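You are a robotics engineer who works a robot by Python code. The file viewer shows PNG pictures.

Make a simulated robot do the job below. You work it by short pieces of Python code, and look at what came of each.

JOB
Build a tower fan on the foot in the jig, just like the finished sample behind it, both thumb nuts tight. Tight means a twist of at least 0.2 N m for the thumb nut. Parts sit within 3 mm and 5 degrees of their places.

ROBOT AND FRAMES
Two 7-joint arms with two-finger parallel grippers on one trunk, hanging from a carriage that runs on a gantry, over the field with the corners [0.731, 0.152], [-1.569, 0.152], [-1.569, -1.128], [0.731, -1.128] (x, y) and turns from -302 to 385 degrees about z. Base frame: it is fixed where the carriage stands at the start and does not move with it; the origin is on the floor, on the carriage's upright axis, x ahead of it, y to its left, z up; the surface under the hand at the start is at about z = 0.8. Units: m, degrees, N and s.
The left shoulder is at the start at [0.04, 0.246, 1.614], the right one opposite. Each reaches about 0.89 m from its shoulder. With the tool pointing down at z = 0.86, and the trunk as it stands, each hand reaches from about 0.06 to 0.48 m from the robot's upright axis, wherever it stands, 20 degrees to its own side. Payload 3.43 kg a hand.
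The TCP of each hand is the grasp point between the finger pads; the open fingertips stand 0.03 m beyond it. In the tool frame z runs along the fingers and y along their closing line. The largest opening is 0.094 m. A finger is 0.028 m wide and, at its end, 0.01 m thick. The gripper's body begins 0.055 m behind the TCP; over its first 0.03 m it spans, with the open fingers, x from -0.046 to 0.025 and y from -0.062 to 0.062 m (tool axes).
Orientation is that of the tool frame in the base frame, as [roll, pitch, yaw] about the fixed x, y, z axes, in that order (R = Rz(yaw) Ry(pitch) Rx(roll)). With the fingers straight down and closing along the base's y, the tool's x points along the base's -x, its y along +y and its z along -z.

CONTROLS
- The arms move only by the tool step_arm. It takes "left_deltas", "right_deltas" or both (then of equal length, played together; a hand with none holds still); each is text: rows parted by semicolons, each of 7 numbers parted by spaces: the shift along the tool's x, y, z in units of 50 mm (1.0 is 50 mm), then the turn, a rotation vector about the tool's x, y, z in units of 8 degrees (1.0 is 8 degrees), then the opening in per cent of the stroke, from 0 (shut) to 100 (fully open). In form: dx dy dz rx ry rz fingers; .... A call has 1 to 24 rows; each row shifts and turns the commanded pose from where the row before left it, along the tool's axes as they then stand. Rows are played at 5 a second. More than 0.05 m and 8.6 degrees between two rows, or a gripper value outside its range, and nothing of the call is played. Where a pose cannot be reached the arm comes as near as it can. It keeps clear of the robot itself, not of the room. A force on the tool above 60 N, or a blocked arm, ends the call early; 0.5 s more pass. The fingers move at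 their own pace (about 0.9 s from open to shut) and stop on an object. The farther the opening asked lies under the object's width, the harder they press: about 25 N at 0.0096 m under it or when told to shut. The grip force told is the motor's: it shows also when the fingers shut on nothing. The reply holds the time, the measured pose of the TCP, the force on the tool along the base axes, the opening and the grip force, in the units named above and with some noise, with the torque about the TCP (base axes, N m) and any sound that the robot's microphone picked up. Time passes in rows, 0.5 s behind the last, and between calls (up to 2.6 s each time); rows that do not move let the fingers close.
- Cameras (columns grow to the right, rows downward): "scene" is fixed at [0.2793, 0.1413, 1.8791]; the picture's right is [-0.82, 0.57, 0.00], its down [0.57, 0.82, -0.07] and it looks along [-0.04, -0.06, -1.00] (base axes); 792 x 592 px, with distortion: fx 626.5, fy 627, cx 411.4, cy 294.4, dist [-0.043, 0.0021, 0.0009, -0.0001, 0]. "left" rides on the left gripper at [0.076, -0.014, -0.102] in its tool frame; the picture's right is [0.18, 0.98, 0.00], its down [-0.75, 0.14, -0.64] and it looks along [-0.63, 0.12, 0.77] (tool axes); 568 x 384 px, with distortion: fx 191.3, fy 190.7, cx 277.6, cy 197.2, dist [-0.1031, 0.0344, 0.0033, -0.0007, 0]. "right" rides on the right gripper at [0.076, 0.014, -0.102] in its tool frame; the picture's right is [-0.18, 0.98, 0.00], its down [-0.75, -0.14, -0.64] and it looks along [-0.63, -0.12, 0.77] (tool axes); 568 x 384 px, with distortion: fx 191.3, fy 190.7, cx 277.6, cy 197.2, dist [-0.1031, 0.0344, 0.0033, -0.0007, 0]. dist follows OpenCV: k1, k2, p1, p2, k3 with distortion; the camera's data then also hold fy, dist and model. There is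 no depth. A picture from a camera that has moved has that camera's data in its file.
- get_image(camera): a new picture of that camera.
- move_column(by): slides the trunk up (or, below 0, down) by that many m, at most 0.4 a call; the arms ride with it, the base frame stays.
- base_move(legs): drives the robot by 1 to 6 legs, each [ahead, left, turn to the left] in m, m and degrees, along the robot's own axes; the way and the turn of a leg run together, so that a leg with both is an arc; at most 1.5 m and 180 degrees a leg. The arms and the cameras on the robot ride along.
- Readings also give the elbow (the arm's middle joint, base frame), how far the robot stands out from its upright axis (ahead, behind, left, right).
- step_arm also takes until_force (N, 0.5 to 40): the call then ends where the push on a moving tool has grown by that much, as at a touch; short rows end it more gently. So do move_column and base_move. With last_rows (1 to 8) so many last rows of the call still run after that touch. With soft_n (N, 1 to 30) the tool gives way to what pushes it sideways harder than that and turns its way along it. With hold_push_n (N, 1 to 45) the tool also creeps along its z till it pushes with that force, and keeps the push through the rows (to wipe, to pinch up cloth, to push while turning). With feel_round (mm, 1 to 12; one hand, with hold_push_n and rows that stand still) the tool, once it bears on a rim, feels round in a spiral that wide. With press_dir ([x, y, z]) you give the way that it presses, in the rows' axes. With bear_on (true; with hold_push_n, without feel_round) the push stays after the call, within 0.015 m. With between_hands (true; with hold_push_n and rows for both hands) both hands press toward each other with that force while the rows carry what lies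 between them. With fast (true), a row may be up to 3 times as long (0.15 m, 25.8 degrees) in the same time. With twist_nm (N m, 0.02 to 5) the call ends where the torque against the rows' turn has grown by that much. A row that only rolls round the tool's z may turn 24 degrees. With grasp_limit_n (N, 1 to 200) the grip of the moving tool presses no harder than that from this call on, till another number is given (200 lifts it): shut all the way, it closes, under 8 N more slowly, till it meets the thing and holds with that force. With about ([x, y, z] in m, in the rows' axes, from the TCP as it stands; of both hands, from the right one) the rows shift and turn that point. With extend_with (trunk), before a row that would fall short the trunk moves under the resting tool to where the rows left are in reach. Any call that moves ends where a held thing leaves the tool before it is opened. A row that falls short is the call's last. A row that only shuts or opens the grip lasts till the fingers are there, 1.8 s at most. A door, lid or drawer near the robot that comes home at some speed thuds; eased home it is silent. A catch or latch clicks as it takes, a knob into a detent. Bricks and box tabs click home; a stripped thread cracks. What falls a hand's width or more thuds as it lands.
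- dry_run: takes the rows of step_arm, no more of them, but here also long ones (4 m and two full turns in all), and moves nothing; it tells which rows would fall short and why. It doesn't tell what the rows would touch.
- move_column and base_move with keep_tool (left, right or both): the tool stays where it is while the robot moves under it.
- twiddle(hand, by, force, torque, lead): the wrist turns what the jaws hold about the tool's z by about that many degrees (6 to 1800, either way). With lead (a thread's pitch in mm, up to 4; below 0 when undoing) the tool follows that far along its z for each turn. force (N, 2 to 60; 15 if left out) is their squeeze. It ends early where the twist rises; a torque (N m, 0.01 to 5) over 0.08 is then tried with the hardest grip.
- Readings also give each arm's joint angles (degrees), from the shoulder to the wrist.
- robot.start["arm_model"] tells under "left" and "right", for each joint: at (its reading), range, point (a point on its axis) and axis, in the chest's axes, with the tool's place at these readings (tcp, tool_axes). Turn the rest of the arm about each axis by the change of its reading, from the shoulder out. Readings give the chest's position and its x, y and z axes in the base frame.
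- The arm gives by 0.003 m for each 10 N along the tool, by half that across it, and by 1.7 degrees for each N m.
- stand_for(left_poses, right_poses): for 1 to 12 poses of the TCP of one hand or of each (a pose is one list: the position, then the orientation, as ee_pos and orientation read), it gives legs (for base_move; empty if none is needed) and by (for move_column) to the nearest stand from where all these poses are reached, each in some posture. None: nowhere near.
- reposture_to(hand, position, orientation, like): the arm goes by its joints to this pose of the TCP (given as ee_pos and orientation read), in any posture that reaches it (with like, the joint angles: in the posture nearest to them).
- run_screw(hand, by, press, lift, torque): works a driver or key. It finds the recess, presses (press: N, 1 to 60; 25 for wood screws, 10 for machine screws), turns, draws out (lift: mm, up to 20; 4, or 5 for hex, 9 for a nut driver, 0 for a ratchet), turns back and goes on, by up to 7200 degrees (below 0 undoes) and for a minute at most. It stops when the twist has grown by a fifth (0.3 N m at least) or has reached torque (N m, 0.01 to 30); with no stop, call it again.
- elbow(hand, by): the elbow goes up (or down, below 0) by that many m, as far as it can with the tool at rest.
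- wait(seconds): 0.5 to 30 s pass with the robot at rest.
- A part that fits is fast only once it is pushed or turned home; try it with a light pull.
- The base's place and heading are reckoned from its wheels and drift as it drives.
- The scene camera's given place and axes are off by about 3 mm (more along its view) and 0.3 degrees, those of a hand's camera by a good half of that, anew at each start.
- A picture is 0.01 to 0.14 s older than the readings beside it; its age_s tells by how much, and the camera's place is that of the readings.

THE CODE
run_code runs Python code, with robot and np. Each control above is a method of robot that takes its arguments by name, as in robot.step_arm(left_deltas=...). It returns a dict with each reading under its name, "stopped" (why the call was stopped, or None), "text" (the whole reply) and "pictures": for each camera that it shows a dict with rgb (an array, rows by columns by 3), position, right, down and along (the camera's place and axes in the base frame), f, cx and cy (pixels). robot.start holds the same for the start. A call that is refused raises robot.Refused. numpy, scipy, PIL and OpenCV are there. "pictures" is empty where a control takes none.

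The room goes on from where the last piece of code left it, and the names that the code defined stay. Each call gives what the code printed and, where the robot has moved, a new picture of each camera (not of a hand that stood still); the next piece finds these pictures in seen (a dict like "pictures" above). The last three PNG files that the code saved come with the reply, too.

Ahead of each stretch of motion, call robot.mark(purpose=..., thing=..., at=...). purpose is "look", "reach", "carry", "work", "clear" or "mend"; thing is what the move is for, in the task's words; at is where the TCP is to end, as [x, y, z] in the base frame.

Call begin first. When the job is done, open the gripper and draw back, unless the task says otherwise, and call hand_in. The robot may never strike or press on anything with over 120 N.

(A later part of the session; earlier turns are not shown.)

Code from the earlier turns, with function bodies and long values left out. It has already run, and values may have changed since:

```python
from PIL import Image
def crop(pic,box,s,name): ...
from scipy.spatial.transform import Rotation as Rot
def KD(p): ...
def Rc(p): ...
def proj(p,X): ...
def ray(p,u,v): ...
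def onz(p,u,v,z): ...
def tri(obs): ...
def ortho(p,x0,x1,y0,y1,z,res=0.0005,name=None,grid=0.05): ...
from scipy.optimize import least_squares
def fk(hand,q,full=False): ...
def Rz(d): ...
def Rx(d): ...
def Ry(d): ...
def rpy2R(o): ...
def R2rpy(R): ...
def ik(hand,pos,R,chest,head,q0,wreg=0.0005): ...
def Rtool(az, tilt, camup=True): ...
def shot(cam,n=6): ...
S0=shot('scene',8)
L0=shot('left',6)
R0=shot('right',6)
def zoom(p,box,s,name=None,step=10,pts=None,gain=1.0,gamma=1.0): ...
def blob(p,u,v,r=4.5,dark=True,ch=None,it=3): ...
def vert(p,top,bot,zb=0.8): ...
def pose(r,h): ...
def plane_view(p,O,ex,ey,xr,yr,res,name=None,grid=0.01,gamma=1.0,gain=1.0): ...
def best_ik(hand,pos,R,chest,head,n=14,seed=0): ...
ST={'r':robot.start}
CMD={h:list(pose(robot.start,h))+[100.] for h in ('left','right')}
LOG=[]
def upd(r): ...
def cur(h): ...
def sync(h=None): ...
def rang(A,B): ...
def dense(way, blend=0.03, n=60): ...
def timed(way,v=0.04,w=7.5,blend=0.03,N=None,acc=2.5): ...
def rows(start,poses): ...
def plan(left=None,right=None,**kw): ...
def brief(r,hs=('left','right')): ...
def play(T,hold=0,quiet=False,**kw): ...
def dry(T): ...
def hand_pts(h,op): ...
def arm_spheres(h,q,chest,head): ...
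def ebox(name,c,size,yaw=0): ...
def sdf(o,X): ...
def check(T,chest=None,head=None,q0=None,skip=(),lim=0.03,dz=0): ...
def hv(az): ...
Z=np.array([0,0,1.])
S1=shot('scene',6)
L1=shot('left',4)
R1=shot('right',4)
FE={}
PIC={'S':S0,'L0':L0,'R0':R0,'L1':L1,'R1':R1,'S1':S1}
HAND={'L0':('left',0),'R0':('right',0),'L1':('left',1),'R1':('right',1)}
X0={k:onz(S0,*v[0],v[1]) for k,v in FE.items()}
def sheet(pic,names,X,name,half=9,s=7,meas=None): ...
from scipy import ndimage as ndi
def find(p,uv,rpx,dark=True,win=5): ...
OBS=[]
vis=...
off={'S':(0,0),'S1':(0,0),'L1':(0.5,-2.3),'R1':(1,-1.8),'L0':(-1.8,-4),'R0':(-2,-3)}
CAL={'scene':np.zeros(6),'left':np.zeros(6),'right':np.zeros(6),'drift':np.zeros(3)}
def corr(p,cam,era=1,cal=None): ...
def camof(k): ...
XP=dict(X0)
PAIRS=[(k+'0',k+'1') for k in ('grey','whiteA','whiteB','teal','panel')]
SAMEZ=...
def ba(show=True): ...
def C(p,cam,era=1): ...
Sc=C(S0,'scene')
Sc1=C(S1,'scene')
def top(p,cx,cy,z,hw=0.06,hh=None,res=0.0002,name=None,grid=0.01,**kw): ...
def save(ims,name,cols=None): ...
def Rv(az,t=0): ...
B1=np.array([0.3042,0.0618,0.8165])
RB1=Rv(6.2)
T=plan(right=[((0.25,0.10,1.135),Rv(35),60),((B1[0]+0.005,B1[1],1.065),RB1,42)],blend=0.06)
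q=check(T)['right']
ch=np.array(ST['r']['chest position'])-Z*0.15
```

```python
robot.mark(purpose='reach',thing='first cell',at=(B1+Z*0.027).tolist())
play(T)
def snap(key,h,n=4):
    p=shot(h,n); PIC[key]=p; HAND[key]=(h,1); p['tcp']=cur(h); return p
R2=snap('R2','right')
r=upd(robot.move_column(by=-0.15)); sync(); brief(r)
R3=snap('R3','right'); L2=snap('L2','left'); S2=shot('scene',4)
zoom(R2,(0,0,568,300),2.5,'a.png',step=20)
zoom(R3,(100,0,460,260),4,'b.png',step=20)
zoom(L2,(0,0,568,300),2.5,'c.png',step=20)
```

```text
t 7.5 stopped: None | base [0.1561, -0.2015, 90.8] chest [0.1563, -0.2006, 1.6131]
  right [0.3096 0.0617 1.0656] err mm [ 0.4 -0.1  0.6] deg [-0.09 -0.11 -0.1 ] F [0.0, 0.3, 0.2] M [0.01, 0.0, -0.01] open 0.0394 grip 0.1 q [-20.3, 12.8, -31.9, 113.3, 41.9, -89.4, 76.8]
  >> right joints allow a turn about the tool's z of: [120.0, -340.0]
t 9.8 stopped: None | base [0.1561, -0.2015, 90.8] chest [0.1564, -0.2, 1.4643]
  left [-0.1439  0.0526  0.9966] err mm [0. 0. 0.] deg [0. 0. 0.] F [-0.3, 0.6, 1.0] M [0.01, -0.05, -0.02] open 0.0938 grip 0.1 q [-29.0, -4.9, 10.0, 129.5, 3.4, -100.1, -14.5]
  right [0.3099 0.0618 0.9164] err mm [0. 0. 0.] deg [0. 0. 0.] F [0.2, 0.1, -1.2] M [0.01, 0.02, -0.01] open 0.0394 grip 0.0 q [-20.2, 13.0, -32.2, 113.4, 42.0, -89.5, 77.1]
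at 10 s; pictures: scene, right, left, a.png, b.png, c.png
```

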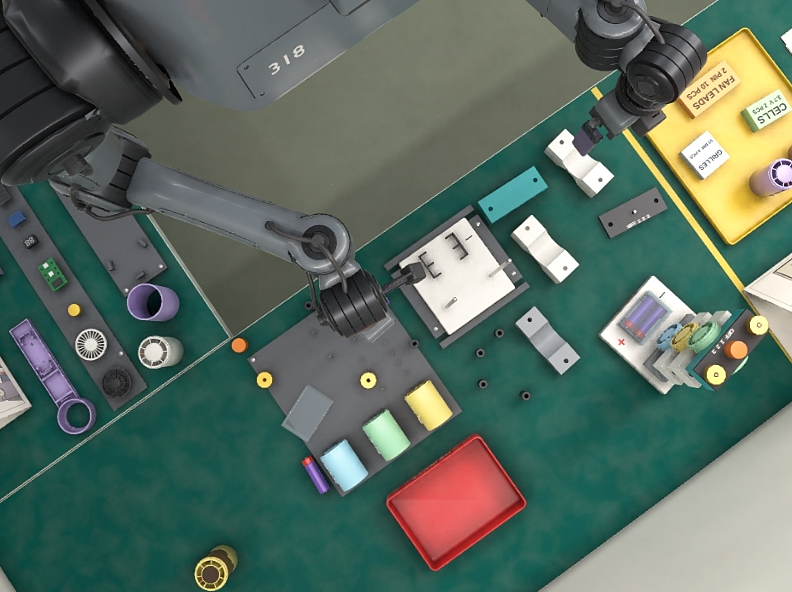

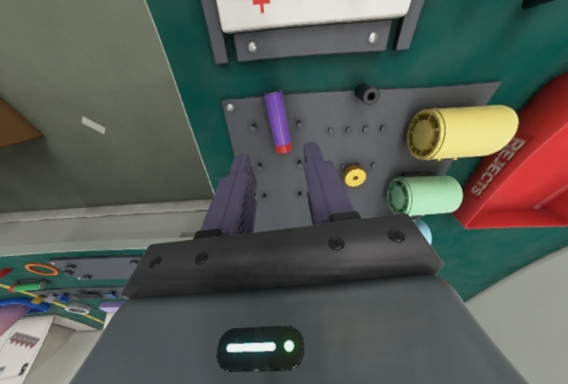

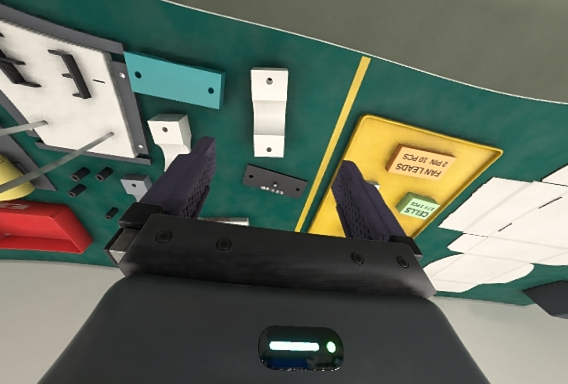

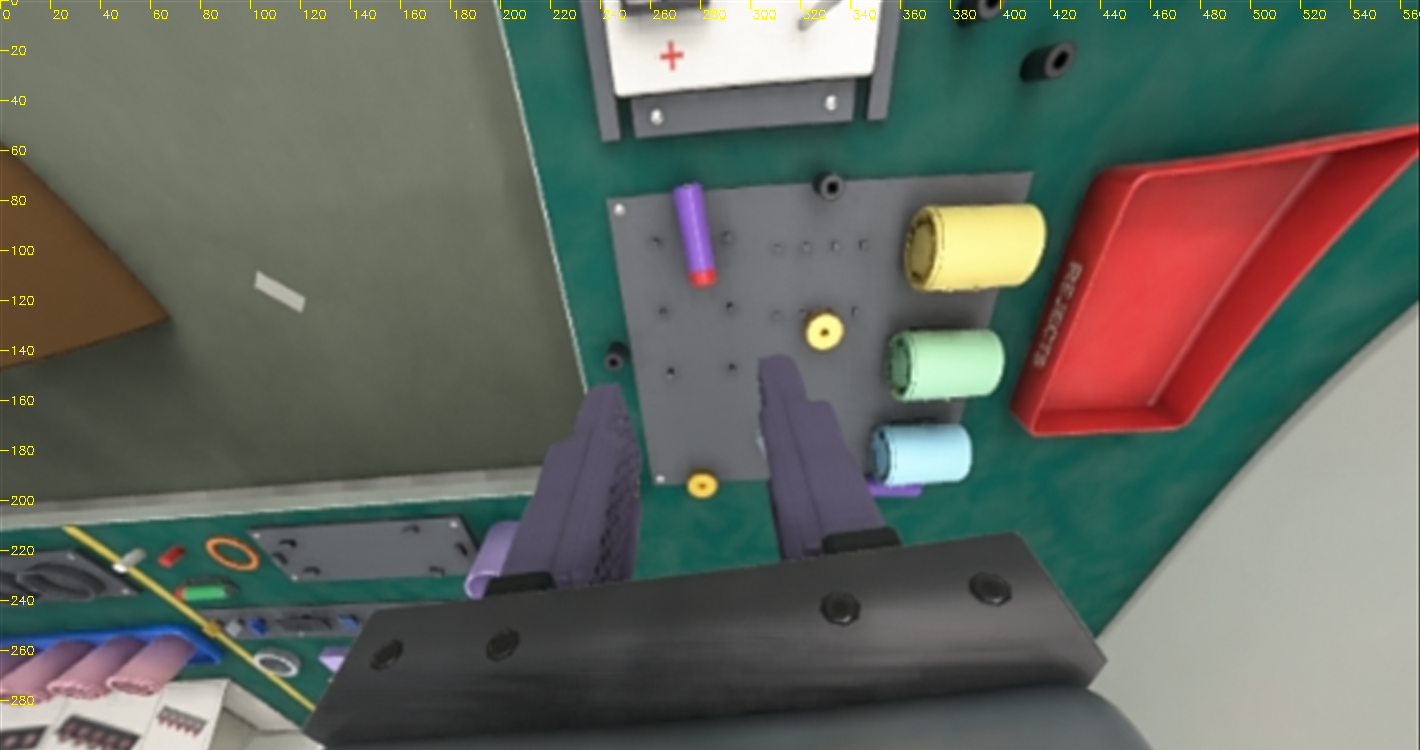

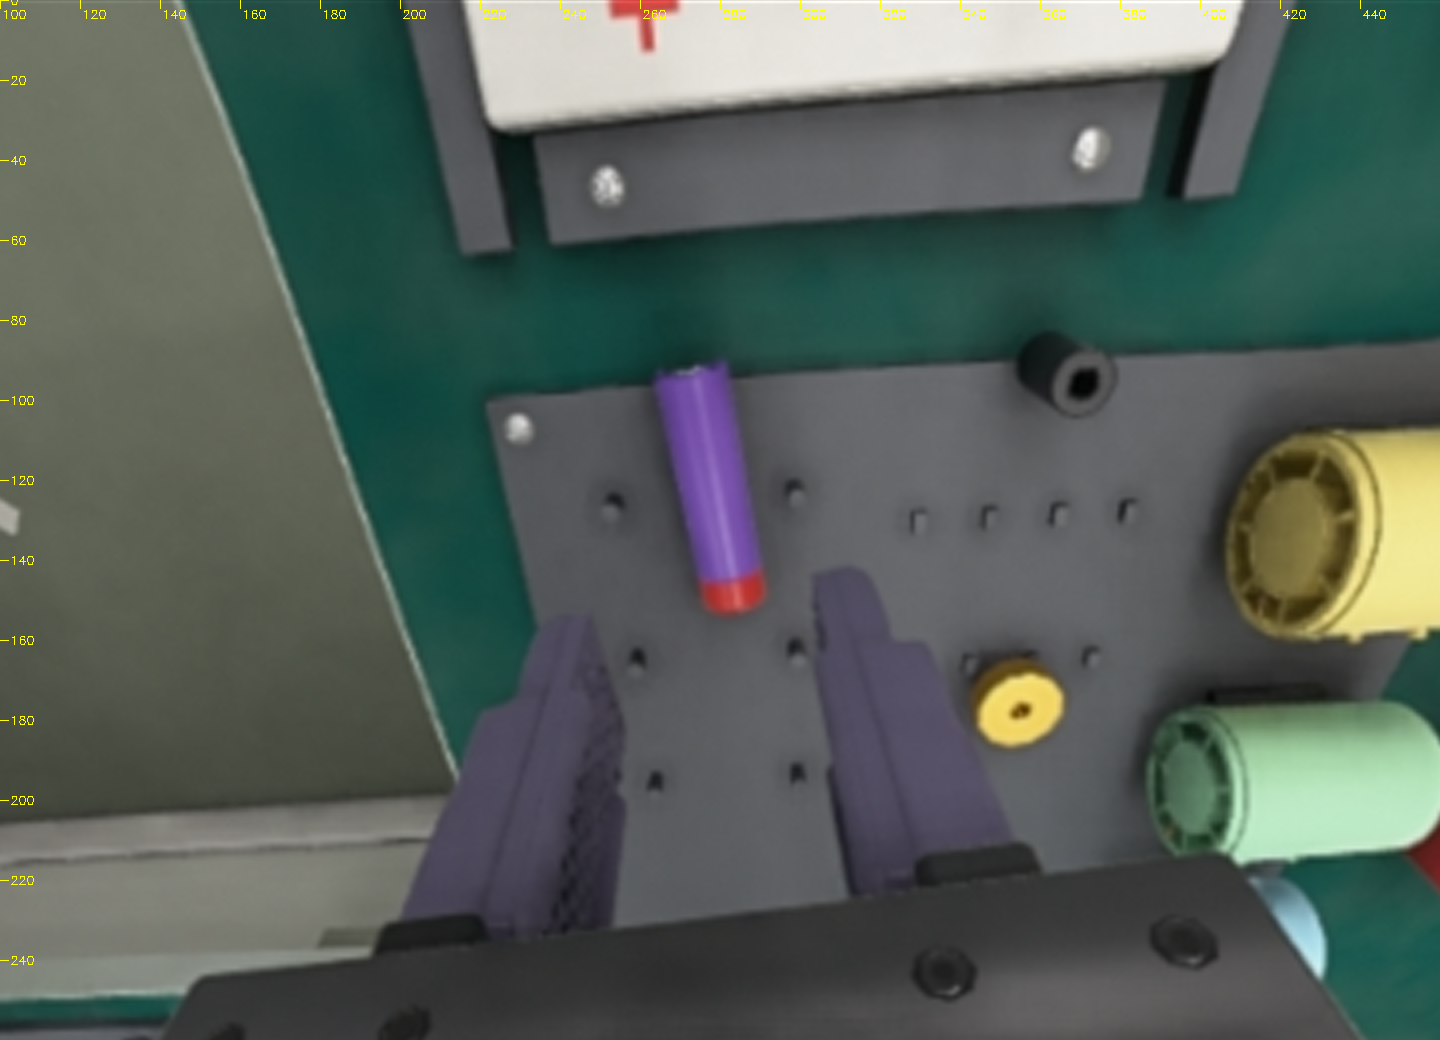

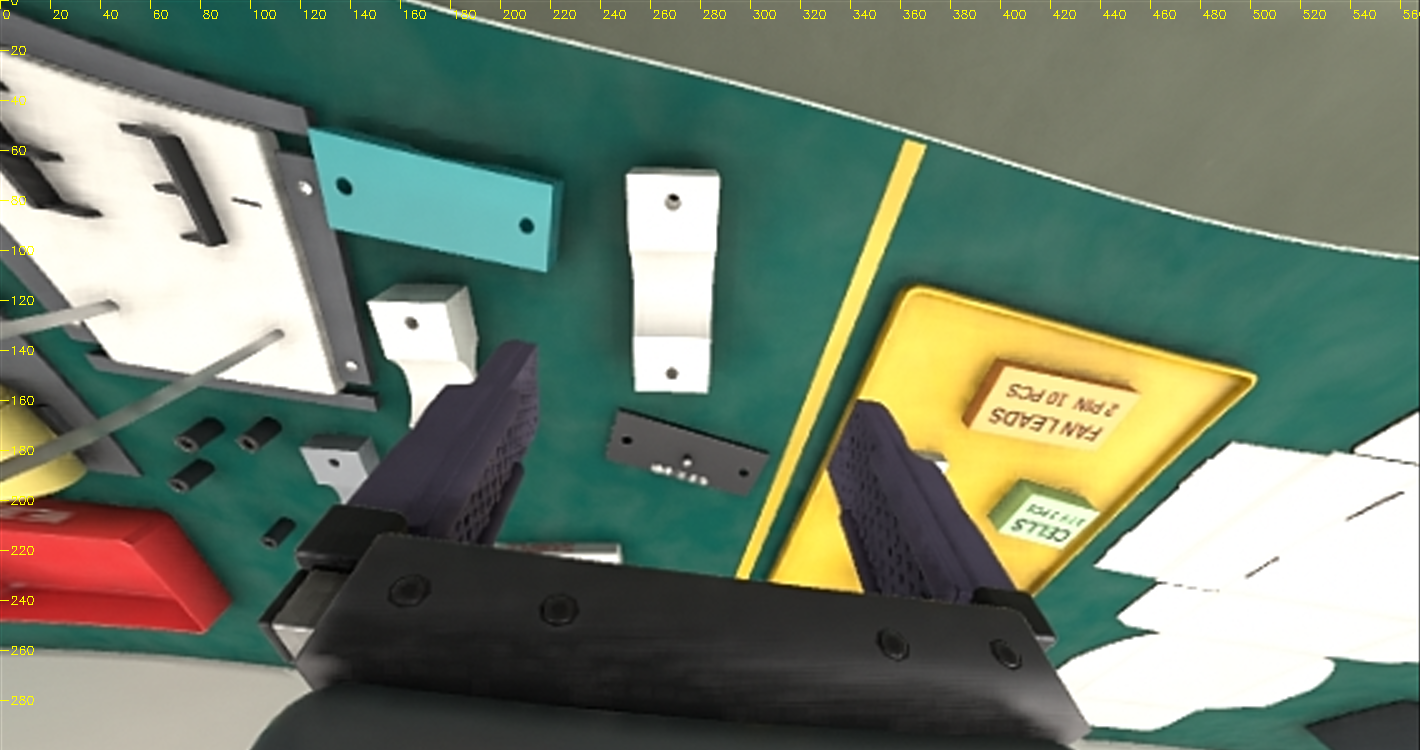

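```python
def addobs(k,ns,win=2.0,show=None):
    p=corr(PIC[k],*camof(k)); me={}
    for n in ns:
        d=(XP[n]-p['position'])@p['along']; rp=FE[n][3]*p['f']/d
        m=find(p,proj(p,XP[n])[0],rp,FE[n][2],win=win)
        if m is not None: OBS.append((k,n,m[0],m[1],(0.2 if FE[n][2] else 0.4)*max(1,rp/2.5))); me[n]=m
    return sheet(p,ns,XP,show,meas=me)
ims=[addobs('R2','js0 js1 ps0 ps1 sp4 nut0 nut1 sp5 sp2'.split()),addobs('R3','js0 js1 ps0 sp4 nut0'.split()),addobs('L2','teal0 teal1 whiteA0 whiteA1 whiteB0 panel0 panel1 grey0 js2 js3'.split())]
Image.fromarray(np.vstack(ims)).save('a.png')
ba(2)
Sc=C(S0,'scene'); R3c=C(R3,'right'); R2c=C(R2,'right')
save([top(Sc,0.305,0.06,0.8165,0.07,0.05),top(R3c,0.305,0.06,0.8165,0.07,0.05),top(R2c,0.305,0.06,0.8165,0.07,0.05),top(R3c,0.35,0.06,0.807,0.07,0.05,gamma=0.6)],'b.png',2)
```

```text
scene [ 1.2 -0.6  1.4 -3.2 -0.4 -4. ] +- [2.1 2.3 2.2 2.2 2.1 2.2]
left [0.6 1.5 1.9 5.2 1.  2.6] +- [1.  1.1 1.3 2.  1.9 1.8]
right [ 1.   1.   2.2  1.3 -0.4  1.3] +- [0.7 1.1 1.3 2.  1.8 1.8]
drift [-0.7  0.6  0.7] +- [0.9 0.8 1.5]
spacing 0.09181 cost 79.9 n 92
S rms 0.09 [] 
S1 rms 0.10 [] 
L1 rms 0.33 [('sp3', [-0.4, 1.3])] [-0.1  0.1  0.1  1.3  0.   0.6]
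R1 rms 0.26 [('sp3', [0.3, 1.0])] [-0.2 -0.3  0.3 -0.7 -0.4 -0. ]
L0 rms 0.47 [('nut0', [0.3, -2.0])] [-0.3  0.1 -0.2 -1.  -0.4 -0.3]
R0 rms 0.12 [] [ 0.3 -0.1  0.1  0.8  0.2 -0.1]
R2 rms 0.20 [] [-0.3  0.  -0.5 -0.7  0.1  0.6]
R3 rms 0.21 [] [ 0.5 -0.   0.2  0.7  0.1 -0.3]
L2 rms 0.12 [] [ 0.2  0.3  0.1  0.4  0.5 -0.1]
grey0 [0.0948 0.2288 0.8234] [0.7 0.8 1.9]
grey1 [0.0852 0.3201 0.8234] [0.8 0.9 1.9]
js0 [0.2326 0.0454 0.8122] [0.6 0.6 1.9]
js1 [0.2325 0.1498 0.8122] [0.7 0.7 1.9]
js2 [0.0686 0.0453 0.8122] [0.7 0.6 1.9]
js3 [0.0684 0.1499 0.8122] [0.7 0.7 1.9]
nut0 [0.3751 0.1547 0.8213] [0.9 0.8 1.9]
nut1 [0.5175 0.0533 0.8202] [1.3 1.  2.4]
panel0 [-0.1196  0.1778  0.8089] [0.9 0.9 2. ]
panel1 [-0.2106  0.1903  0.8089] [1.1 1.  2. ]
ps0 [0.2831 0.0131 0.8069] [0.7 0.7 2.3]
ps1 [0.5169 0.0132 0.8069] [1.4 1.1 2.3]
sp0 [0.1496 0.2175 0.8249] [0.7 0.7 1.9]
sp1 [0.1957 0.226  0.8249] [0.7 0.7 1.9]
sp2 [0.2218 0.2714 0.8249] [0.8 0.8 1.9]
sp3 [0.1744 0.3279 0.8249] [0.8 1.  1.9]
sp4 [0.2765 0.1497 0.8315] [0.7 0.7 1.9]
sp5 [ 0.3855 -0.0064  0.8249] [0.9 0.8 1.9]
teal0 [0.0387 0.0377 0.8268] [0.6 0.6 1.8]
teal1 [-0.0531  0.0412  0.8268] [0.7 0.6 1.8]
whiteA0 [-0.126   0.0149  0.8367] [0.8 0.7 1.8]
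whiteA1 [-0.1412  0.1055  0.8367] [0.9 0.8 1.8]
whiteB0 [0.0098 0.1015 0.8368] [0.6 0.6 1.8]
whiteB1 [-0.0025  0.1925  0.8367] [0.7 0.7 1.8]
at 10 s; pictures: a.png, b.png
```

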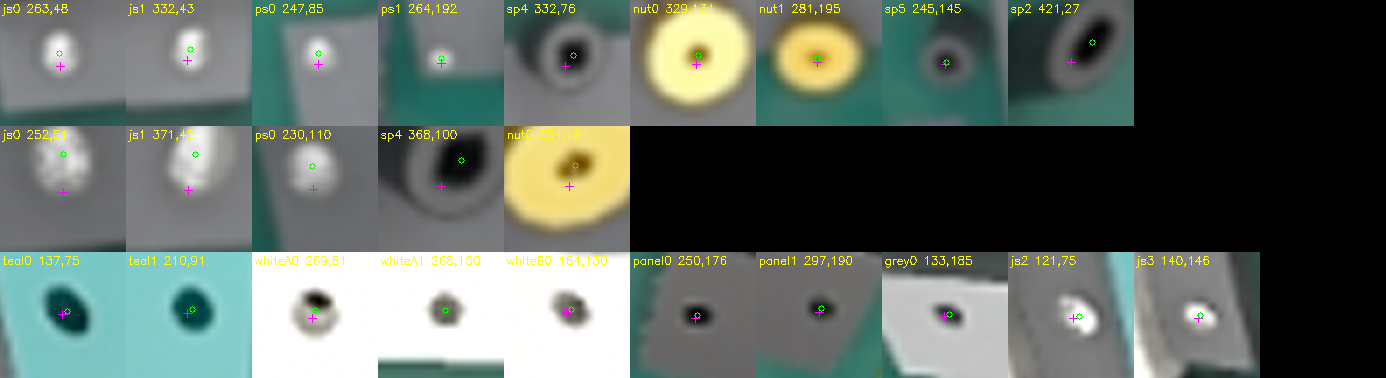

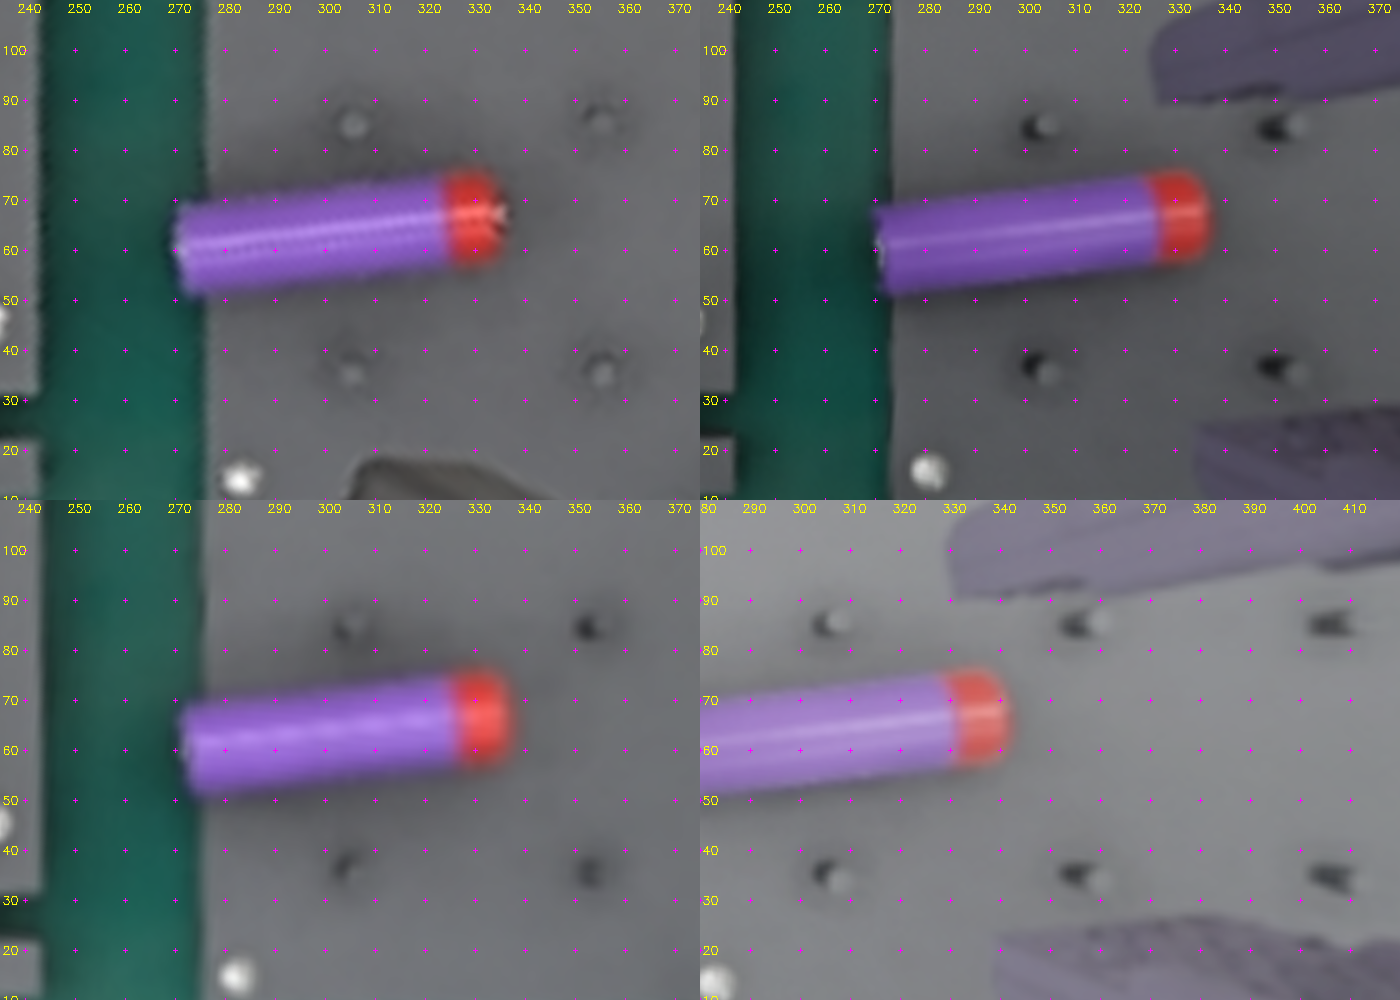

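```python
save([zoom(R1,(195,150,235,190),12,step=5,gamma=0.6),zoom(R1,(330,125,370,165),12,step=5,gamma=0.6),zoom(R2,(222,142,262,182),12,step=5,gamma=0.6),
 zoom(R2,(292,132,332,172),12,step=5,gamma=0.6),zoom(L2,(190,126,230,166),12,step=5,gamma=0.6),zoom(L2,(325,150,365,190),12,step=5,gamma=0.6)],'a.png',3)
def toolpx(p,h,pts):
    T_,R_=p['tcp']; return proj(C(p,h),T_+np.array(pts)@R_.T)
T_,R_=R2['tcp']
for g in (0.0941/2,0.0394/2):
    print(g,toolpx(R2,'right',[(0.014,g,0.03),(0.014,-g,0.03),(0.014,g+0.01,0.03),(0.014,-g-0.01,0.03),(-0.014,g,0.03),(-0.014,-g,0.03)]).round(1).tolist())
g=0.0938/2; print(toolpx(L2,'left',[(0.014,g,0.03),(0.014,-g,0.03),(0.014,g+0.01,0.03),(0.014,-g-0.01,0.03),(-0.014,g,0.03),(-0.014,-g,0.03)]).round(1).tolist())
```

```text
0.04705 [[337.1, 134.6], [213.2, 155.9], [351.0, 132.5], [201.4, 158.2], [337.1, 167.5], [225.7, 184.5]]
0.0197 [[299.4, 140.6], [247.1, 149.6], [313.1, 138.4], [234.5, 151.9], [303.4, 172.4], [256.4, 179.6]]
[[339.6, 158.6], [215.9, 137.1], [351.4, 160.9], [201.9, 134.9], [327.3, 186.8], [216.2, 169.5]]
at 10 s; pictures: a.png
```

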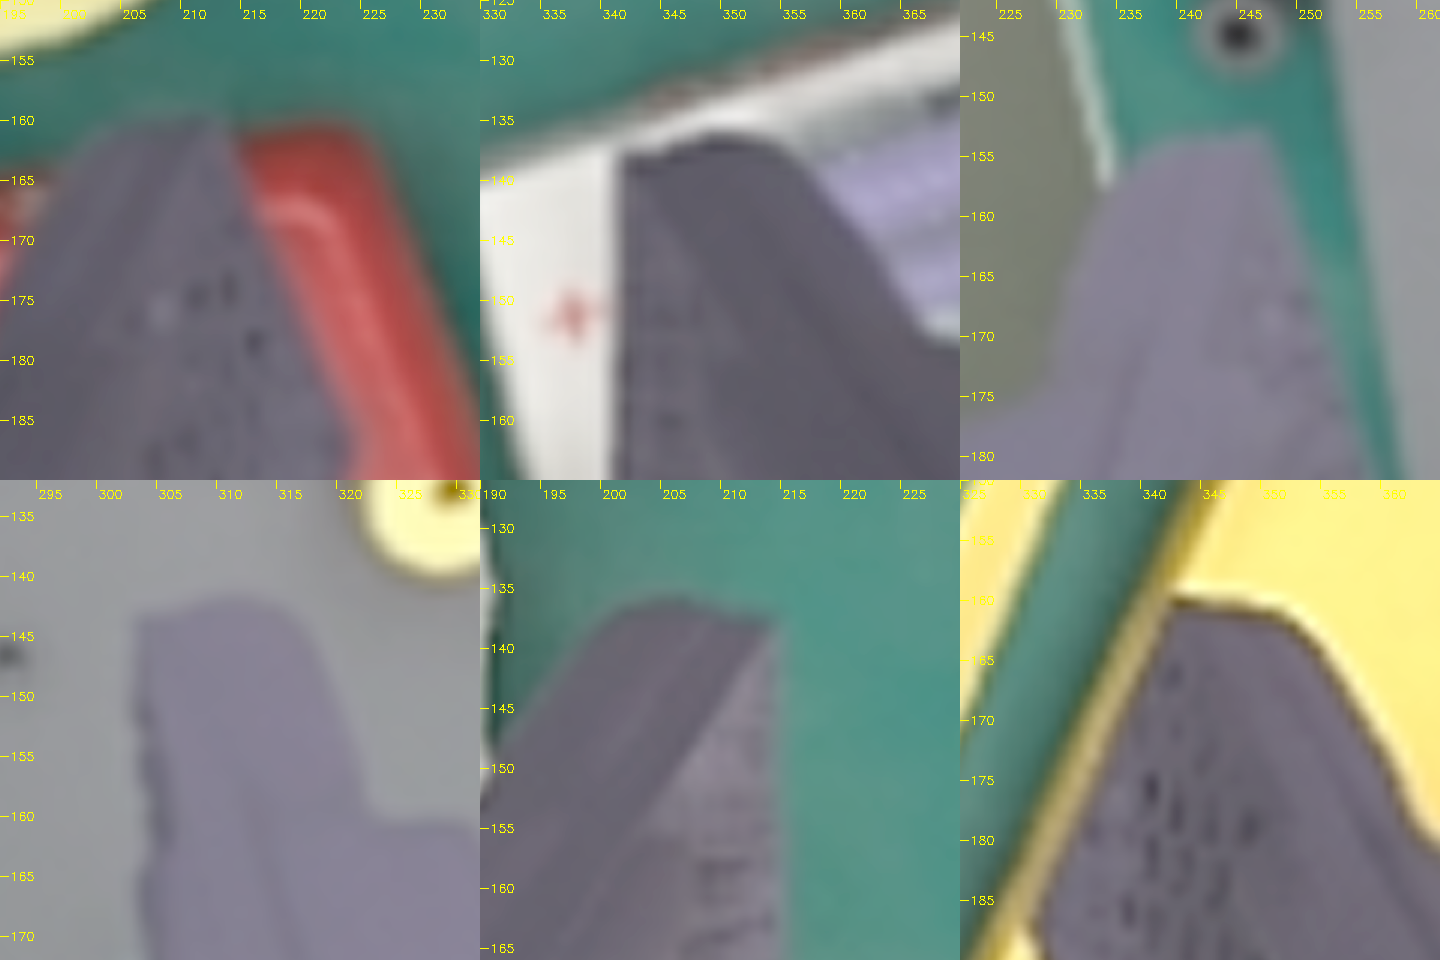

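```python
def tipres(x):
    pts=[(x[0],x[1]+s*(o/2+x[3]),x[2]) for o in (0.0941,0.0394) for s in (-1,1)]
    return (toolpx(R2,'right',pts)-np.array([(213.3,159.7),(341.5,137.7),(247.3,152.7),(303.3,143.2)])).ravel()
s=least_squares(tipres,[0.014,0,0.03,0],x_scale=0.001); print(s.x,s.fun.round(1))
def tipresL(x):
    pts=[(x[0],x[1]+sg*(0.0938/2+s.x[3]),x[2]) for sg in (-1,1)]
    return (toolpx(L2,'left',pts)-np.array([(214.4,137.7),(342.4,159.7)])).ravel()
sl=least_squares(tipresL,[0.014,0,0.03],x_scale=0.001); print(sl.x,sl.fun.round(1))
for p,h in ((R2,'right'),(L2,'left')):
    T_,R_=p['tcp']; print(h,R_.T@(p['position']-T_),R_.T@(C(p,h)['position']-T_),R_.T@p['along'])
```

```text
[0.0124 0.0013 0.0274 0.0012] [-0.1 -0.4 -0.  -0.2  0.1  0.3  0.1  0.3]
[0.0142 0.0006 0.0283] [ 0.  -0.1 -0.   0.1]
right [ 0.0748  0.0141 -0.103 ] [ 0.0725  0.0146 -0.1019] [-0.6304 -0.1189  0.7671]
left [ 0.0772 -0.0141 -0.1009] [ 0.075  -0.0131 -0.1004] [-0.6313  0.1189  0.7664]
at 10 s; pictures: none, as the robot has not moved
```

```python
TIPOBS={'right':(R2,[(0.0941,-1,213.3,159.7),(0.0941,1,341.5,137.7),(0.0394,-1,247.3,152.7),(0.0394,1,303.3,143.2)]),
        'left':(L2,[(0.0938,-1,214.4,137.7),(0.0938,1,342.4,159.7)])}
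NOM={}
for h,sy in (('left',-1),('right',1)):
    ps=[PIC[k] for k in PIC if k in HAND and HAND[k][0]==h and 'tcp' in PIC[k]]
    NOM[h]=np.mean([p['tcp'][1].T@(p['position']-p['tcp'][0]) for p in ps],0); print(h,NOM[h],[ (p['tcp'][1].T@(p['position']-p['tcp'][0])).round(4) for p in ps])
for k in ('L0','R0'):
    T_,R_=pose(robot.start,HAND[k][0]); print(k,R_.T@(PIC[k]['position']-T_))
T_,R_=pose(LOG[0],'left'); print(R_.T@(L1['position']-T_)); T_,R_=pose(LOG[0],'right'); print(R_.T@(R1['position']-T_))
print(seen['right']['position'],R3['position'],cur('right')[0])
```

```text
left [ 0.0772 -0.0141 -0.1009] [array([ 0.0772, -0.0141, -0.1009])]
right [ 0.0758  0.0139 -0.1028] [array([ 0.0748,  0.0141, -0.103 ]), array([ 0.0768,  0.0137, -0.1026])]
L0 [ 0.0769 -0.0126 -0.1016]
R0 [ 0.0765  0.0145 -0.1021]
[ 0.0789 -0.0135 -0.1021]
[ 0.0762  0.0142 -0.102 ]
[0.2318 0.0675 1.0188] [0.2318 0.0675 1.0188] [0.3099 0.0618 0.9164]
at 10 s; pictures: none, as the robot has not moved
```

```python
def nomcam(h):
    sy=-1 if h=='left' else 1; a=np.radians(10.6)*sy; t=np.radians(40)
    al=np.array([-np.sin(t)*np.cos(a),-np.sin(t)*np.sin(a),np.cos(t)]); rt=np.array([-np.sin(a),np.cos(a),0]); dn=np.cross(al,rt)
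    return np.array([0.0762,0.0141*sy,-0.102]),np.array([rt,dn,al])
def tool_from_cam(p,h):
    c,M=nomcam(h); R=Rc(p).T@M; return np.array(p['position'])-R@c,R
def setcam(p,h,T_,R_):
    c,M=nomcam(h); p['position']=T_+R_@c; p['right'],p['down'],p['along']=M@R_.T; p['tcp']=(T_,R_); return p
def fuse(ps,w=None):
    w=np.ones(len(ps)) if w is None else np.array(w,float)
    return np.average([p[0] for p in ps],0,w),Rot.from_matrix(np.array([p[1] for p in ps])).mean(w).as_matrix()
rd={'L0':robot.start,'R0':robot.start,'L1':LOG[0],'R1':LOG[0],'R2':LOG[1],'R3':LOG[2],'L2':LOG[2]}
for k,r in rd.items():
    h=HAND[k][0]; a=tool_from_cam(PIC[k],h); b=pose(r,h)
    print(k,np.round(b[1].T@(a[0]-b[0])*1000,1),np.round(Rot.from_matrix(b[1].T@a[1]).as_rotvec()*1000,1))
    setcam(PIC[k],h,*fuse([a,b],[1,2]))
def snap(key,h,n=4,usecmd=True):
    p=shot(h,n); a=tool_from_cam(p,h); p['raw']=a
    setcam(p,h,*fuse([a,cur(h),CMD[h][:2]],[1,2,2 if usecmd else 0]))
    if key: PIC[key]=p; HAND[key]=(h,1)
    p['h']=h; return p
TIP=np.array([0.0135,0.029,0.0012])
def ba(show=True,fixz=None):
    names=sorted({o[1] for o in OBS}); ix={n:i for i,n in enumerate(names)}
    by={}
    for o in OBS: by.setdefault(o[0],[]).append(o)
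    keys=[k for k in by if k in HAND]; n0=25
    I={k:[ix[o[1]] for o in v] for k,v in by.items()}; UV={k:np.array([o[2:4] for o in v]) for k,v in by.items()}; SG={k:np.array([o[4] for o in v])[:,None] for k,v in by.items()}
    Xp=np.array([XP[n] for n in names])
    def unpack(x):
        return {'scene':x[0:6],'left':x[6:12],'right':x[12:18],'drift':x[18:21]},x[21],x[22:25],x[n0:n0+3*len(names)].reshape(-1,3),x[n0+3*len(names):].reshape(-1,6)
    def res(x,detail=False):
        cal,sp,tip,X,E=unpack(x); r=[]; det={}
        for k in by:
            p=corr(PIC[k],*camof(k),cal=cal)
            if k in HAND:
                e=E[keys.index(k)]; p['position']=p['position']+e[:3]; p['right'],p['down'],p['along']=Rot.from_rotvec(e[3:]).as_matrix()@Rc(p)
            d=proj(p,X[I[k]])-UV[k]; det[k]=d
            z=(d/SG[k]).ravel(); r.append(np.sign(z)*np.sqrt(2*4*(np.sqrt(1+z*z/4)-1)))
        if detail: return det
        for h,(p,ob) in TIPOBS.items():
            T_,R_=p['tcp']; ob=np.array(ob); pts=np.c_[np.full(len(ob),tip[0]),ob[:,1]*(ob[:,0]/2+tip[2]),np.full(len(ob),tip[1])]
            r.append((proj(corr(p,h,1,cal),T_+pts@R_.T)-ob[:,2:])/0.4)
        r.append((tip-[.0135,.0295,.001])/[.0007,.0007,.001])
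        r+=[cal['scene']/[.003,.003,.005,.005,.005,.005],cal['left']/[.0017,.0017,.0025,.003,.003,.003],cal['right']/[.0017,.0017,.0025,.003,.003,.003],cal['drift']/[.005,.005,.015]]
        r.append((E/[.0005,.0005,.0005,.0015,.0015,.0015]).ravel()); r.append([(sp-0.092)/0.0005])
        r.append([(np.linalg.norm(X[ix[a]]-X[ix[b]])-sp)/1e-4 for a,b in PAIRS if a in ix and b in ix])
        for g in SAMEZ:
            g=[ix[n] for n in g if n in ix]
            if g: r.append((X[g,2]-X[g,2].mean())/1e-4)
        r.append((X-Xp).ravel()/0.05)
        return np.concatenate([np.ravel(a) for a in r])
    x=np.r_[CAL['scene'],CAL['left'],CAL['right'],CAL['drift'],0.092,TIP,Xp.ravel(),np.zeros(6*len(keys))]
    s=least_squares(res,x,x_scale=0.001,method='lm',xtol=1e-6,ftol=1e-5); cal,sp,tip,X,E=unpack(s.x)
    CAL.update({k:v.copy() for k,v in cal.items()}); TIP[:]=tip
    for n in names: XP[n]=X[ix[n]].copy()
    for k,e in zip(keys,E): PIC[k]['E']=e.copy()
    sd=np.sqrt(np.diag(np.linalg.inv(s.jac.T@s.jac)))
    if show:
        for i,(k,v) in enumerate(CAL.items()): print(k,np.round(v*1000,1),'+-',np.round(sd[6*i:6*i+len(v)]*1000,1))
        print('spacing',round(sp,5),'tip',tip,'cost',round(s.cost,1),'n',len(OBS))
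        for k,d in res(s.x,True).items():
            print(k,'rms %.2f'%np.sqrt((d**2).mean()),[(o[1],np.round(e,1).tolist()) for o,e in zip(by[k],d) if np.abs(e).max()>0.7],np.round(E[keys.index(k)]*1000,1) if k in HAND else '')
        if show>1:
            for n in names: print(n,XP[n],np.round(sd[n0+3*ix[n]:n0+3+3*ix[n]]*1000,1))
def C(p,cam=None,era=1):
    q=corr(p,cam or p.get('h','scene'),era)
    if 'E' in p:
        e=p['E']; q['position']=q['position']+e[:3]; q['right'],q['down'],q['along']=Rot.from_rotvec(e[3:]).as_matrix()@Rc(q)
    return q
OBS[:]=[o for o in OBS if (o[0],o[1]) not in (('L0','nut0'),('L1','sp3'),('R1','sp3'),('L2','whiteA0'))]
ba(2)
Sc=C(S0,'scene'); R3c=C(R3,'right'); R2c=C(R2,'right')
save([top(Sc,0.305,0.06,0.8153,0.07,0.05),top(R3c,0.305,0.06,0.8153,0.07,0.05),top(Sc,0.152,0.055,0.826,0.07,0.05),top(C(L2,'left'),0.152,0.055,0.816,0.07,0.05)],'b.png',2)
```

```text
L0 [0.7 1.4 0.4] [ 0.9 -0.1  0.5]
R0 [ 0.3  0.5 -0.2] [-0.3 -0.4 -0. ]
L1 [ 2.8  0.6 -0.1] [ 0.8  0.5 -0.8]
R1 [ 0.1 -0.1  0. ] [1.8 0.4 0.2]
R2 [-1.2 -0.1 -0.8] [0.6 1.8 0.2]
R3 [ 0.8 -0.4 -0.5] [-0.7  0.9  1.1]
L2 [1.1 0.1 1.1] [-0.6  0.6 -0.4]
scene [ 1.1 -1.4  3.1 -3.6 -0.3 -4.4] +- [2.2 2.4 1.6 2.2 2.1 2. ]
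left [0.2 0.3 2.1 3.8 1.3 1.3] +- [0.4 0.7 0.9 2.  1.7 1.5]
right [-0.3  0.8  2.9  0.   0.4 -0.3] +- [0.3 0.7 1.  1.9 1.8 1.4]
drift [-0.4  1.1 -0.7] +- [1.  0.9 1.8]
spacing 0.09166 tip [0.0136 0.0293 0.0013] cost 35.9 n 88
S rms 0.08 [] 
S1 rms 0.13 [] 
L1 rms 0.23 [] [-0.2 -0.2  0.3  0.9  0.   0.5]
R1 rms 0.17 [] [-0.2 -0.3 -0.  -1.4 -0.5 -0.3]
L0 rms 0.18 [] [-0.1  0.   0.1 -0.4  0.   0.2]
R0 rms 0.11 [] [ 0.1 -0.   0.   0.4 -0.1  0. ]
R2 rms 0.16 [] [ 0.1  0.1 -0.5  0.4 -0.1  0.5]
R3 rms 0.24 [] [ 0.2  0.1  0.1  0.2  0.2 -0.5]
L2 rms 0.08 [] [ 0.2  0.4  0.   0.8  0.1 -0.3]
grey0 [0.0953 0.2281 0.823 ] [0.6 0.7 1.5]
grey1 [0.0859 0.3192 0.823 ] [0.7 0.8 1.5]
js0 [0.2326 0.0446 0.8119] [0.6 0.5 1.4]
js1 [0.2327 0.1488 0.8119] [0.6 0.6 1.4]
js2 [0.0689 0.0449 0.8119] [0.6 0.6 1.4]
js3 [0.0689 0.1493 0.8119] [0.6 0.7 1.4]
nut0 [0.3752 0.1537 0.8198] [0.9 0.6 1.5]
nut1 [0.5173 0.0519 0.8193] [1.2 0.8 2. ]
panel0 [-0.1189  0.1775  0.8088] [0.6 0.8 1.5]
panel1 [-0.2097  0.1901  0.8087] [0.7 0.9 1.5]
ps0 [0.283  0.0123 0.8067] [0.7 0.6 1.9]
ps1 [0.5164 0.0119 0.8067] [1.3 0.9 1.9]
sp0 [0.15   0.2167 0.8249] [0.6 0.6 1.5]
sp1 [0.1961 0.225  0.8249] [0.6 0.6 1.5]
sp2 [0.2222 0.2703 0.8249] [0.7 0.7 1.5]
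sp3 [0.175  0.3273 0.8249] [0.7 0.8 1.5]
sp4 [0.2766 0.1486 0.8309] [0.7 0.5 1.5]
sp5 [ 0.3851 -0.0073  0.8249] [0.8 0.6 1.5]
teal0 [0.039  0.0373 0.8267] [0.5 0.5 1.4]
teal1 [-0.0526  0.0409  0.8267] [0.5 0.6 1.4]
whiteA0 [-0.1257  0.015   0.8365] [0.7 0.7 1.4]
whiteA1 [-0.1406  0.1055  0.8365] [0.5 0.7 1.4]
whiteB0 [0.0103 0.1011 0.8365] [0.5 0.6 1.4]
whiteB1 [-0.0019  0.1919  0.8365] [0.5 0.7 1.4]
at 10 s; pictures: b.png
```

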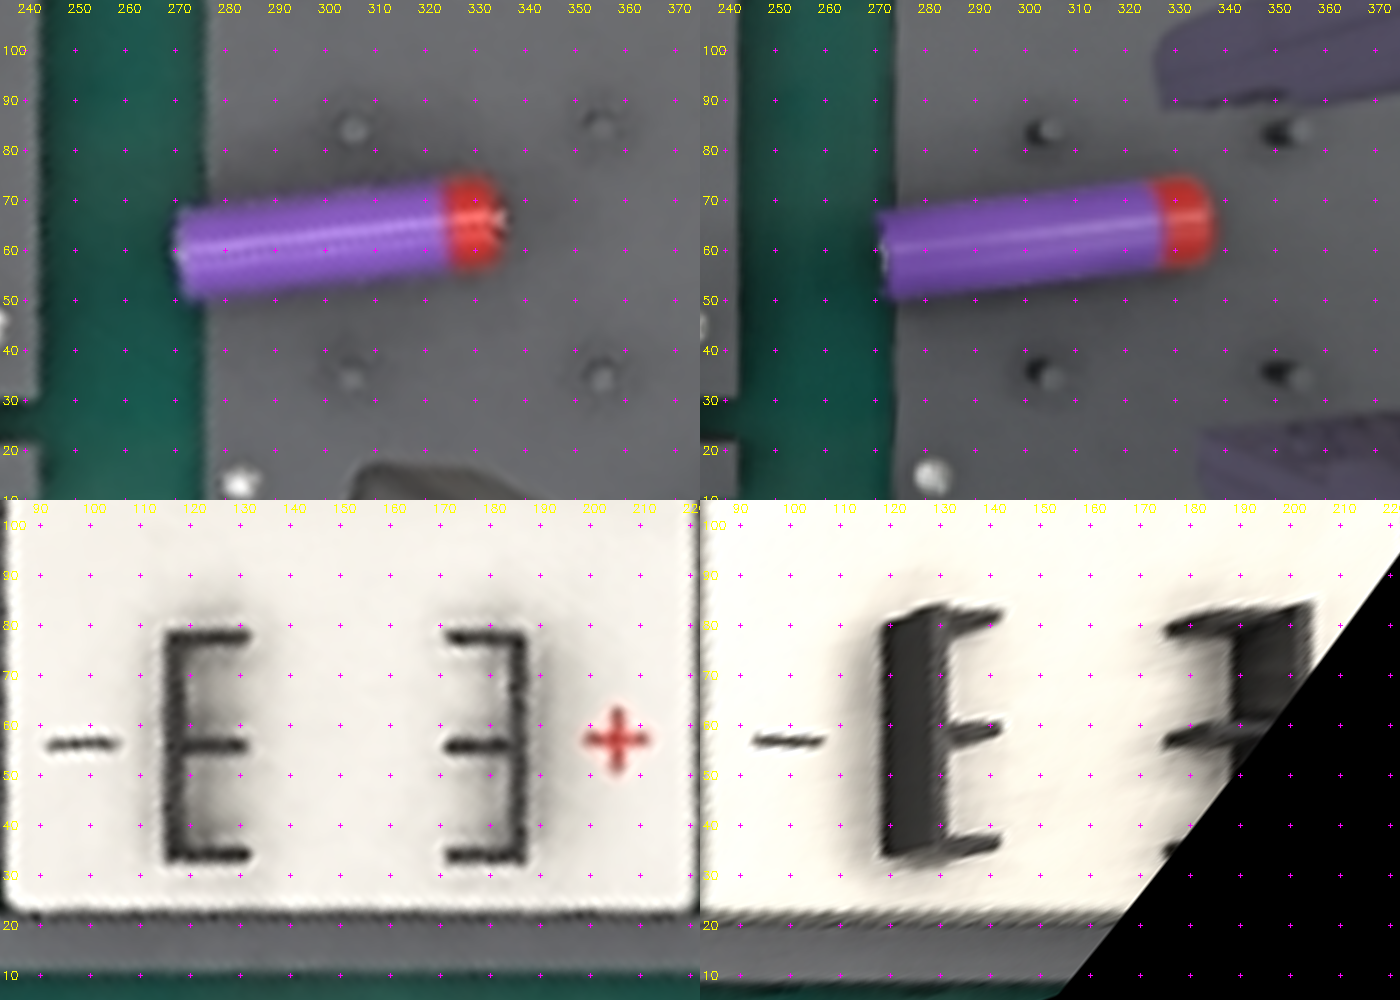

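```python
B1=np.array([0.3028,0.0626,0.8155]); RB1=Rz(6.3)@Rx(10)@Rv(0)
G=B1-RB1[:,2]*0.0265
robot.mark(purpose='reach',thing='first cell',at=G.tolist())
T=plan(right=[(G-RB1[:,2]*0.022,RB1,26)],v=0.02); play(T)
pa=snap(None,'right')
save([top(C(pa),0.305,0.06,0.8155,0.05,0.04),zoom(pa,(200,70,360,200),4,pts=proj(C(pa),[B1,B1+hv(6.3)*0.032,B1-hv(6.3)*0.032]))],'a.png')
```

```text
t 11.8 stopped: None | base [0.1561, -0.2015, 90.8] chest [0.1565, -0.2, 1.4643]
  right [0.3037 0.054  0.863 ] err mm [-0.  -0.2 -0.3] deg [-0.  -0.  -0.1] F [0.6, -0.1, 0.1] M [0.02, 0.03, 0.03] open 0.0292 grip 0.1 q [-30.8, -0.5, -19.7, 107.3, 30.1, -65.2, 71.7]
  >> right joints allow a turn about the tool's z of: [20.0, -360.0]
at 12 s; pictures: scene, right, a.png
```

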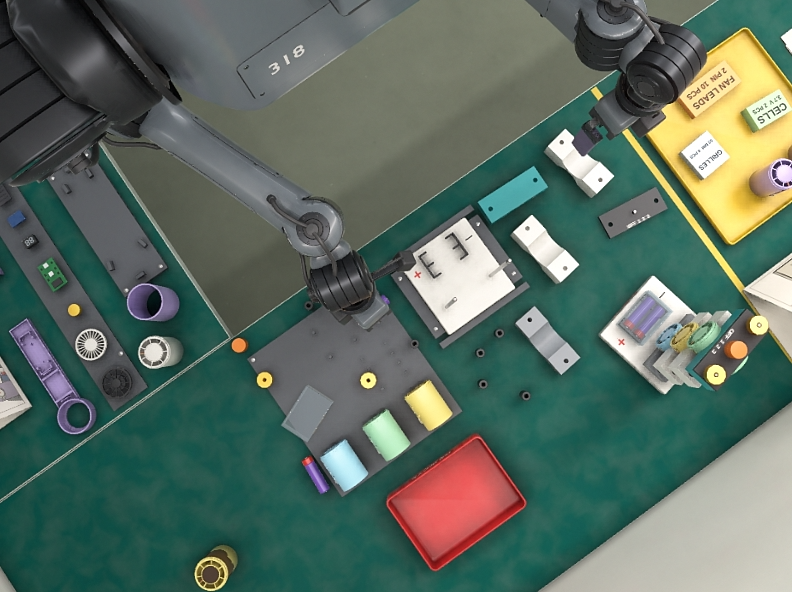

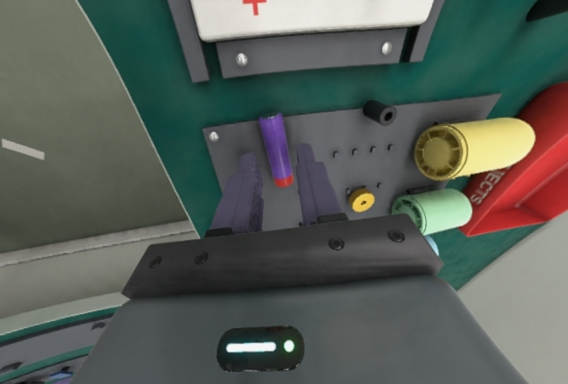

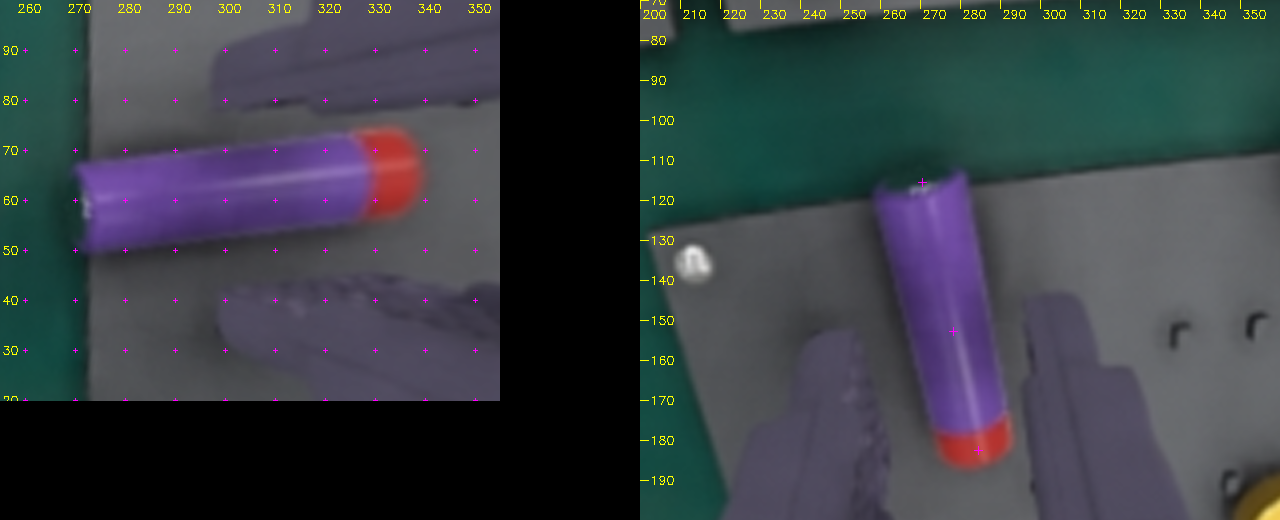

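```python
G=G+np.array([0,-0.0005,0])
r=play(plan(right=[(G,RB1,26)],v=0.008),until_force=4)
def grip(h,o,n=2,**kw):
    return play({h:[(CMD[h][0],CMD[h][1],o)]*n},**kw)
if not r['stopped']: r=grip('right',0,2)
pa=snap(None,'right')
save([zoom(pa,(200,90,360,230),5)],'a.png')
```

```text
t 13.4 stopped: None | base [0.1561, -0.2015, 90.8] chest [0.1565, -0.2, 1.4643]
  right [0.3033 0.0576 0.8411] err mm [-0.   0.1 -0.5] deg [-0.  -0.  -0.1] F [0.2, 0.4, 1.2] M [0.01, 0.0, 0.01] open 0.0243 grip 0.0 q [-29.9, -2.8, -16.9, 102.9, 26.3, -62.2, 72.6]
  >> right joints allow a turn about the tool's z of: [10.0, -360.0]
t 14.3 stopped: None | base [0.1561, -0.2015, 90.8] chest [0.1565, -0.2, 1.4643]
  right [0.3033 0.0576 0.841 ] err mm [-0.   0.1 -0.6] deg [-0.  -0.  -0.1] F [0.3, -0.1, 0.3] M [-0.01, 0.01, 0.0] open 0.0168 grip 25.0 q [-29.9, -2.8, -16.9, 102.9, 26.2, -62.2, 72.6]
  >> left_mean force: [-0.08, -0.14, -0.21] | right_mean force: [0.06, 0.08, -0.04] | right joints allow a turn about the tool's z of: [10.0, -360.0]
at 14 s; pictures: scene, right, a.png
```

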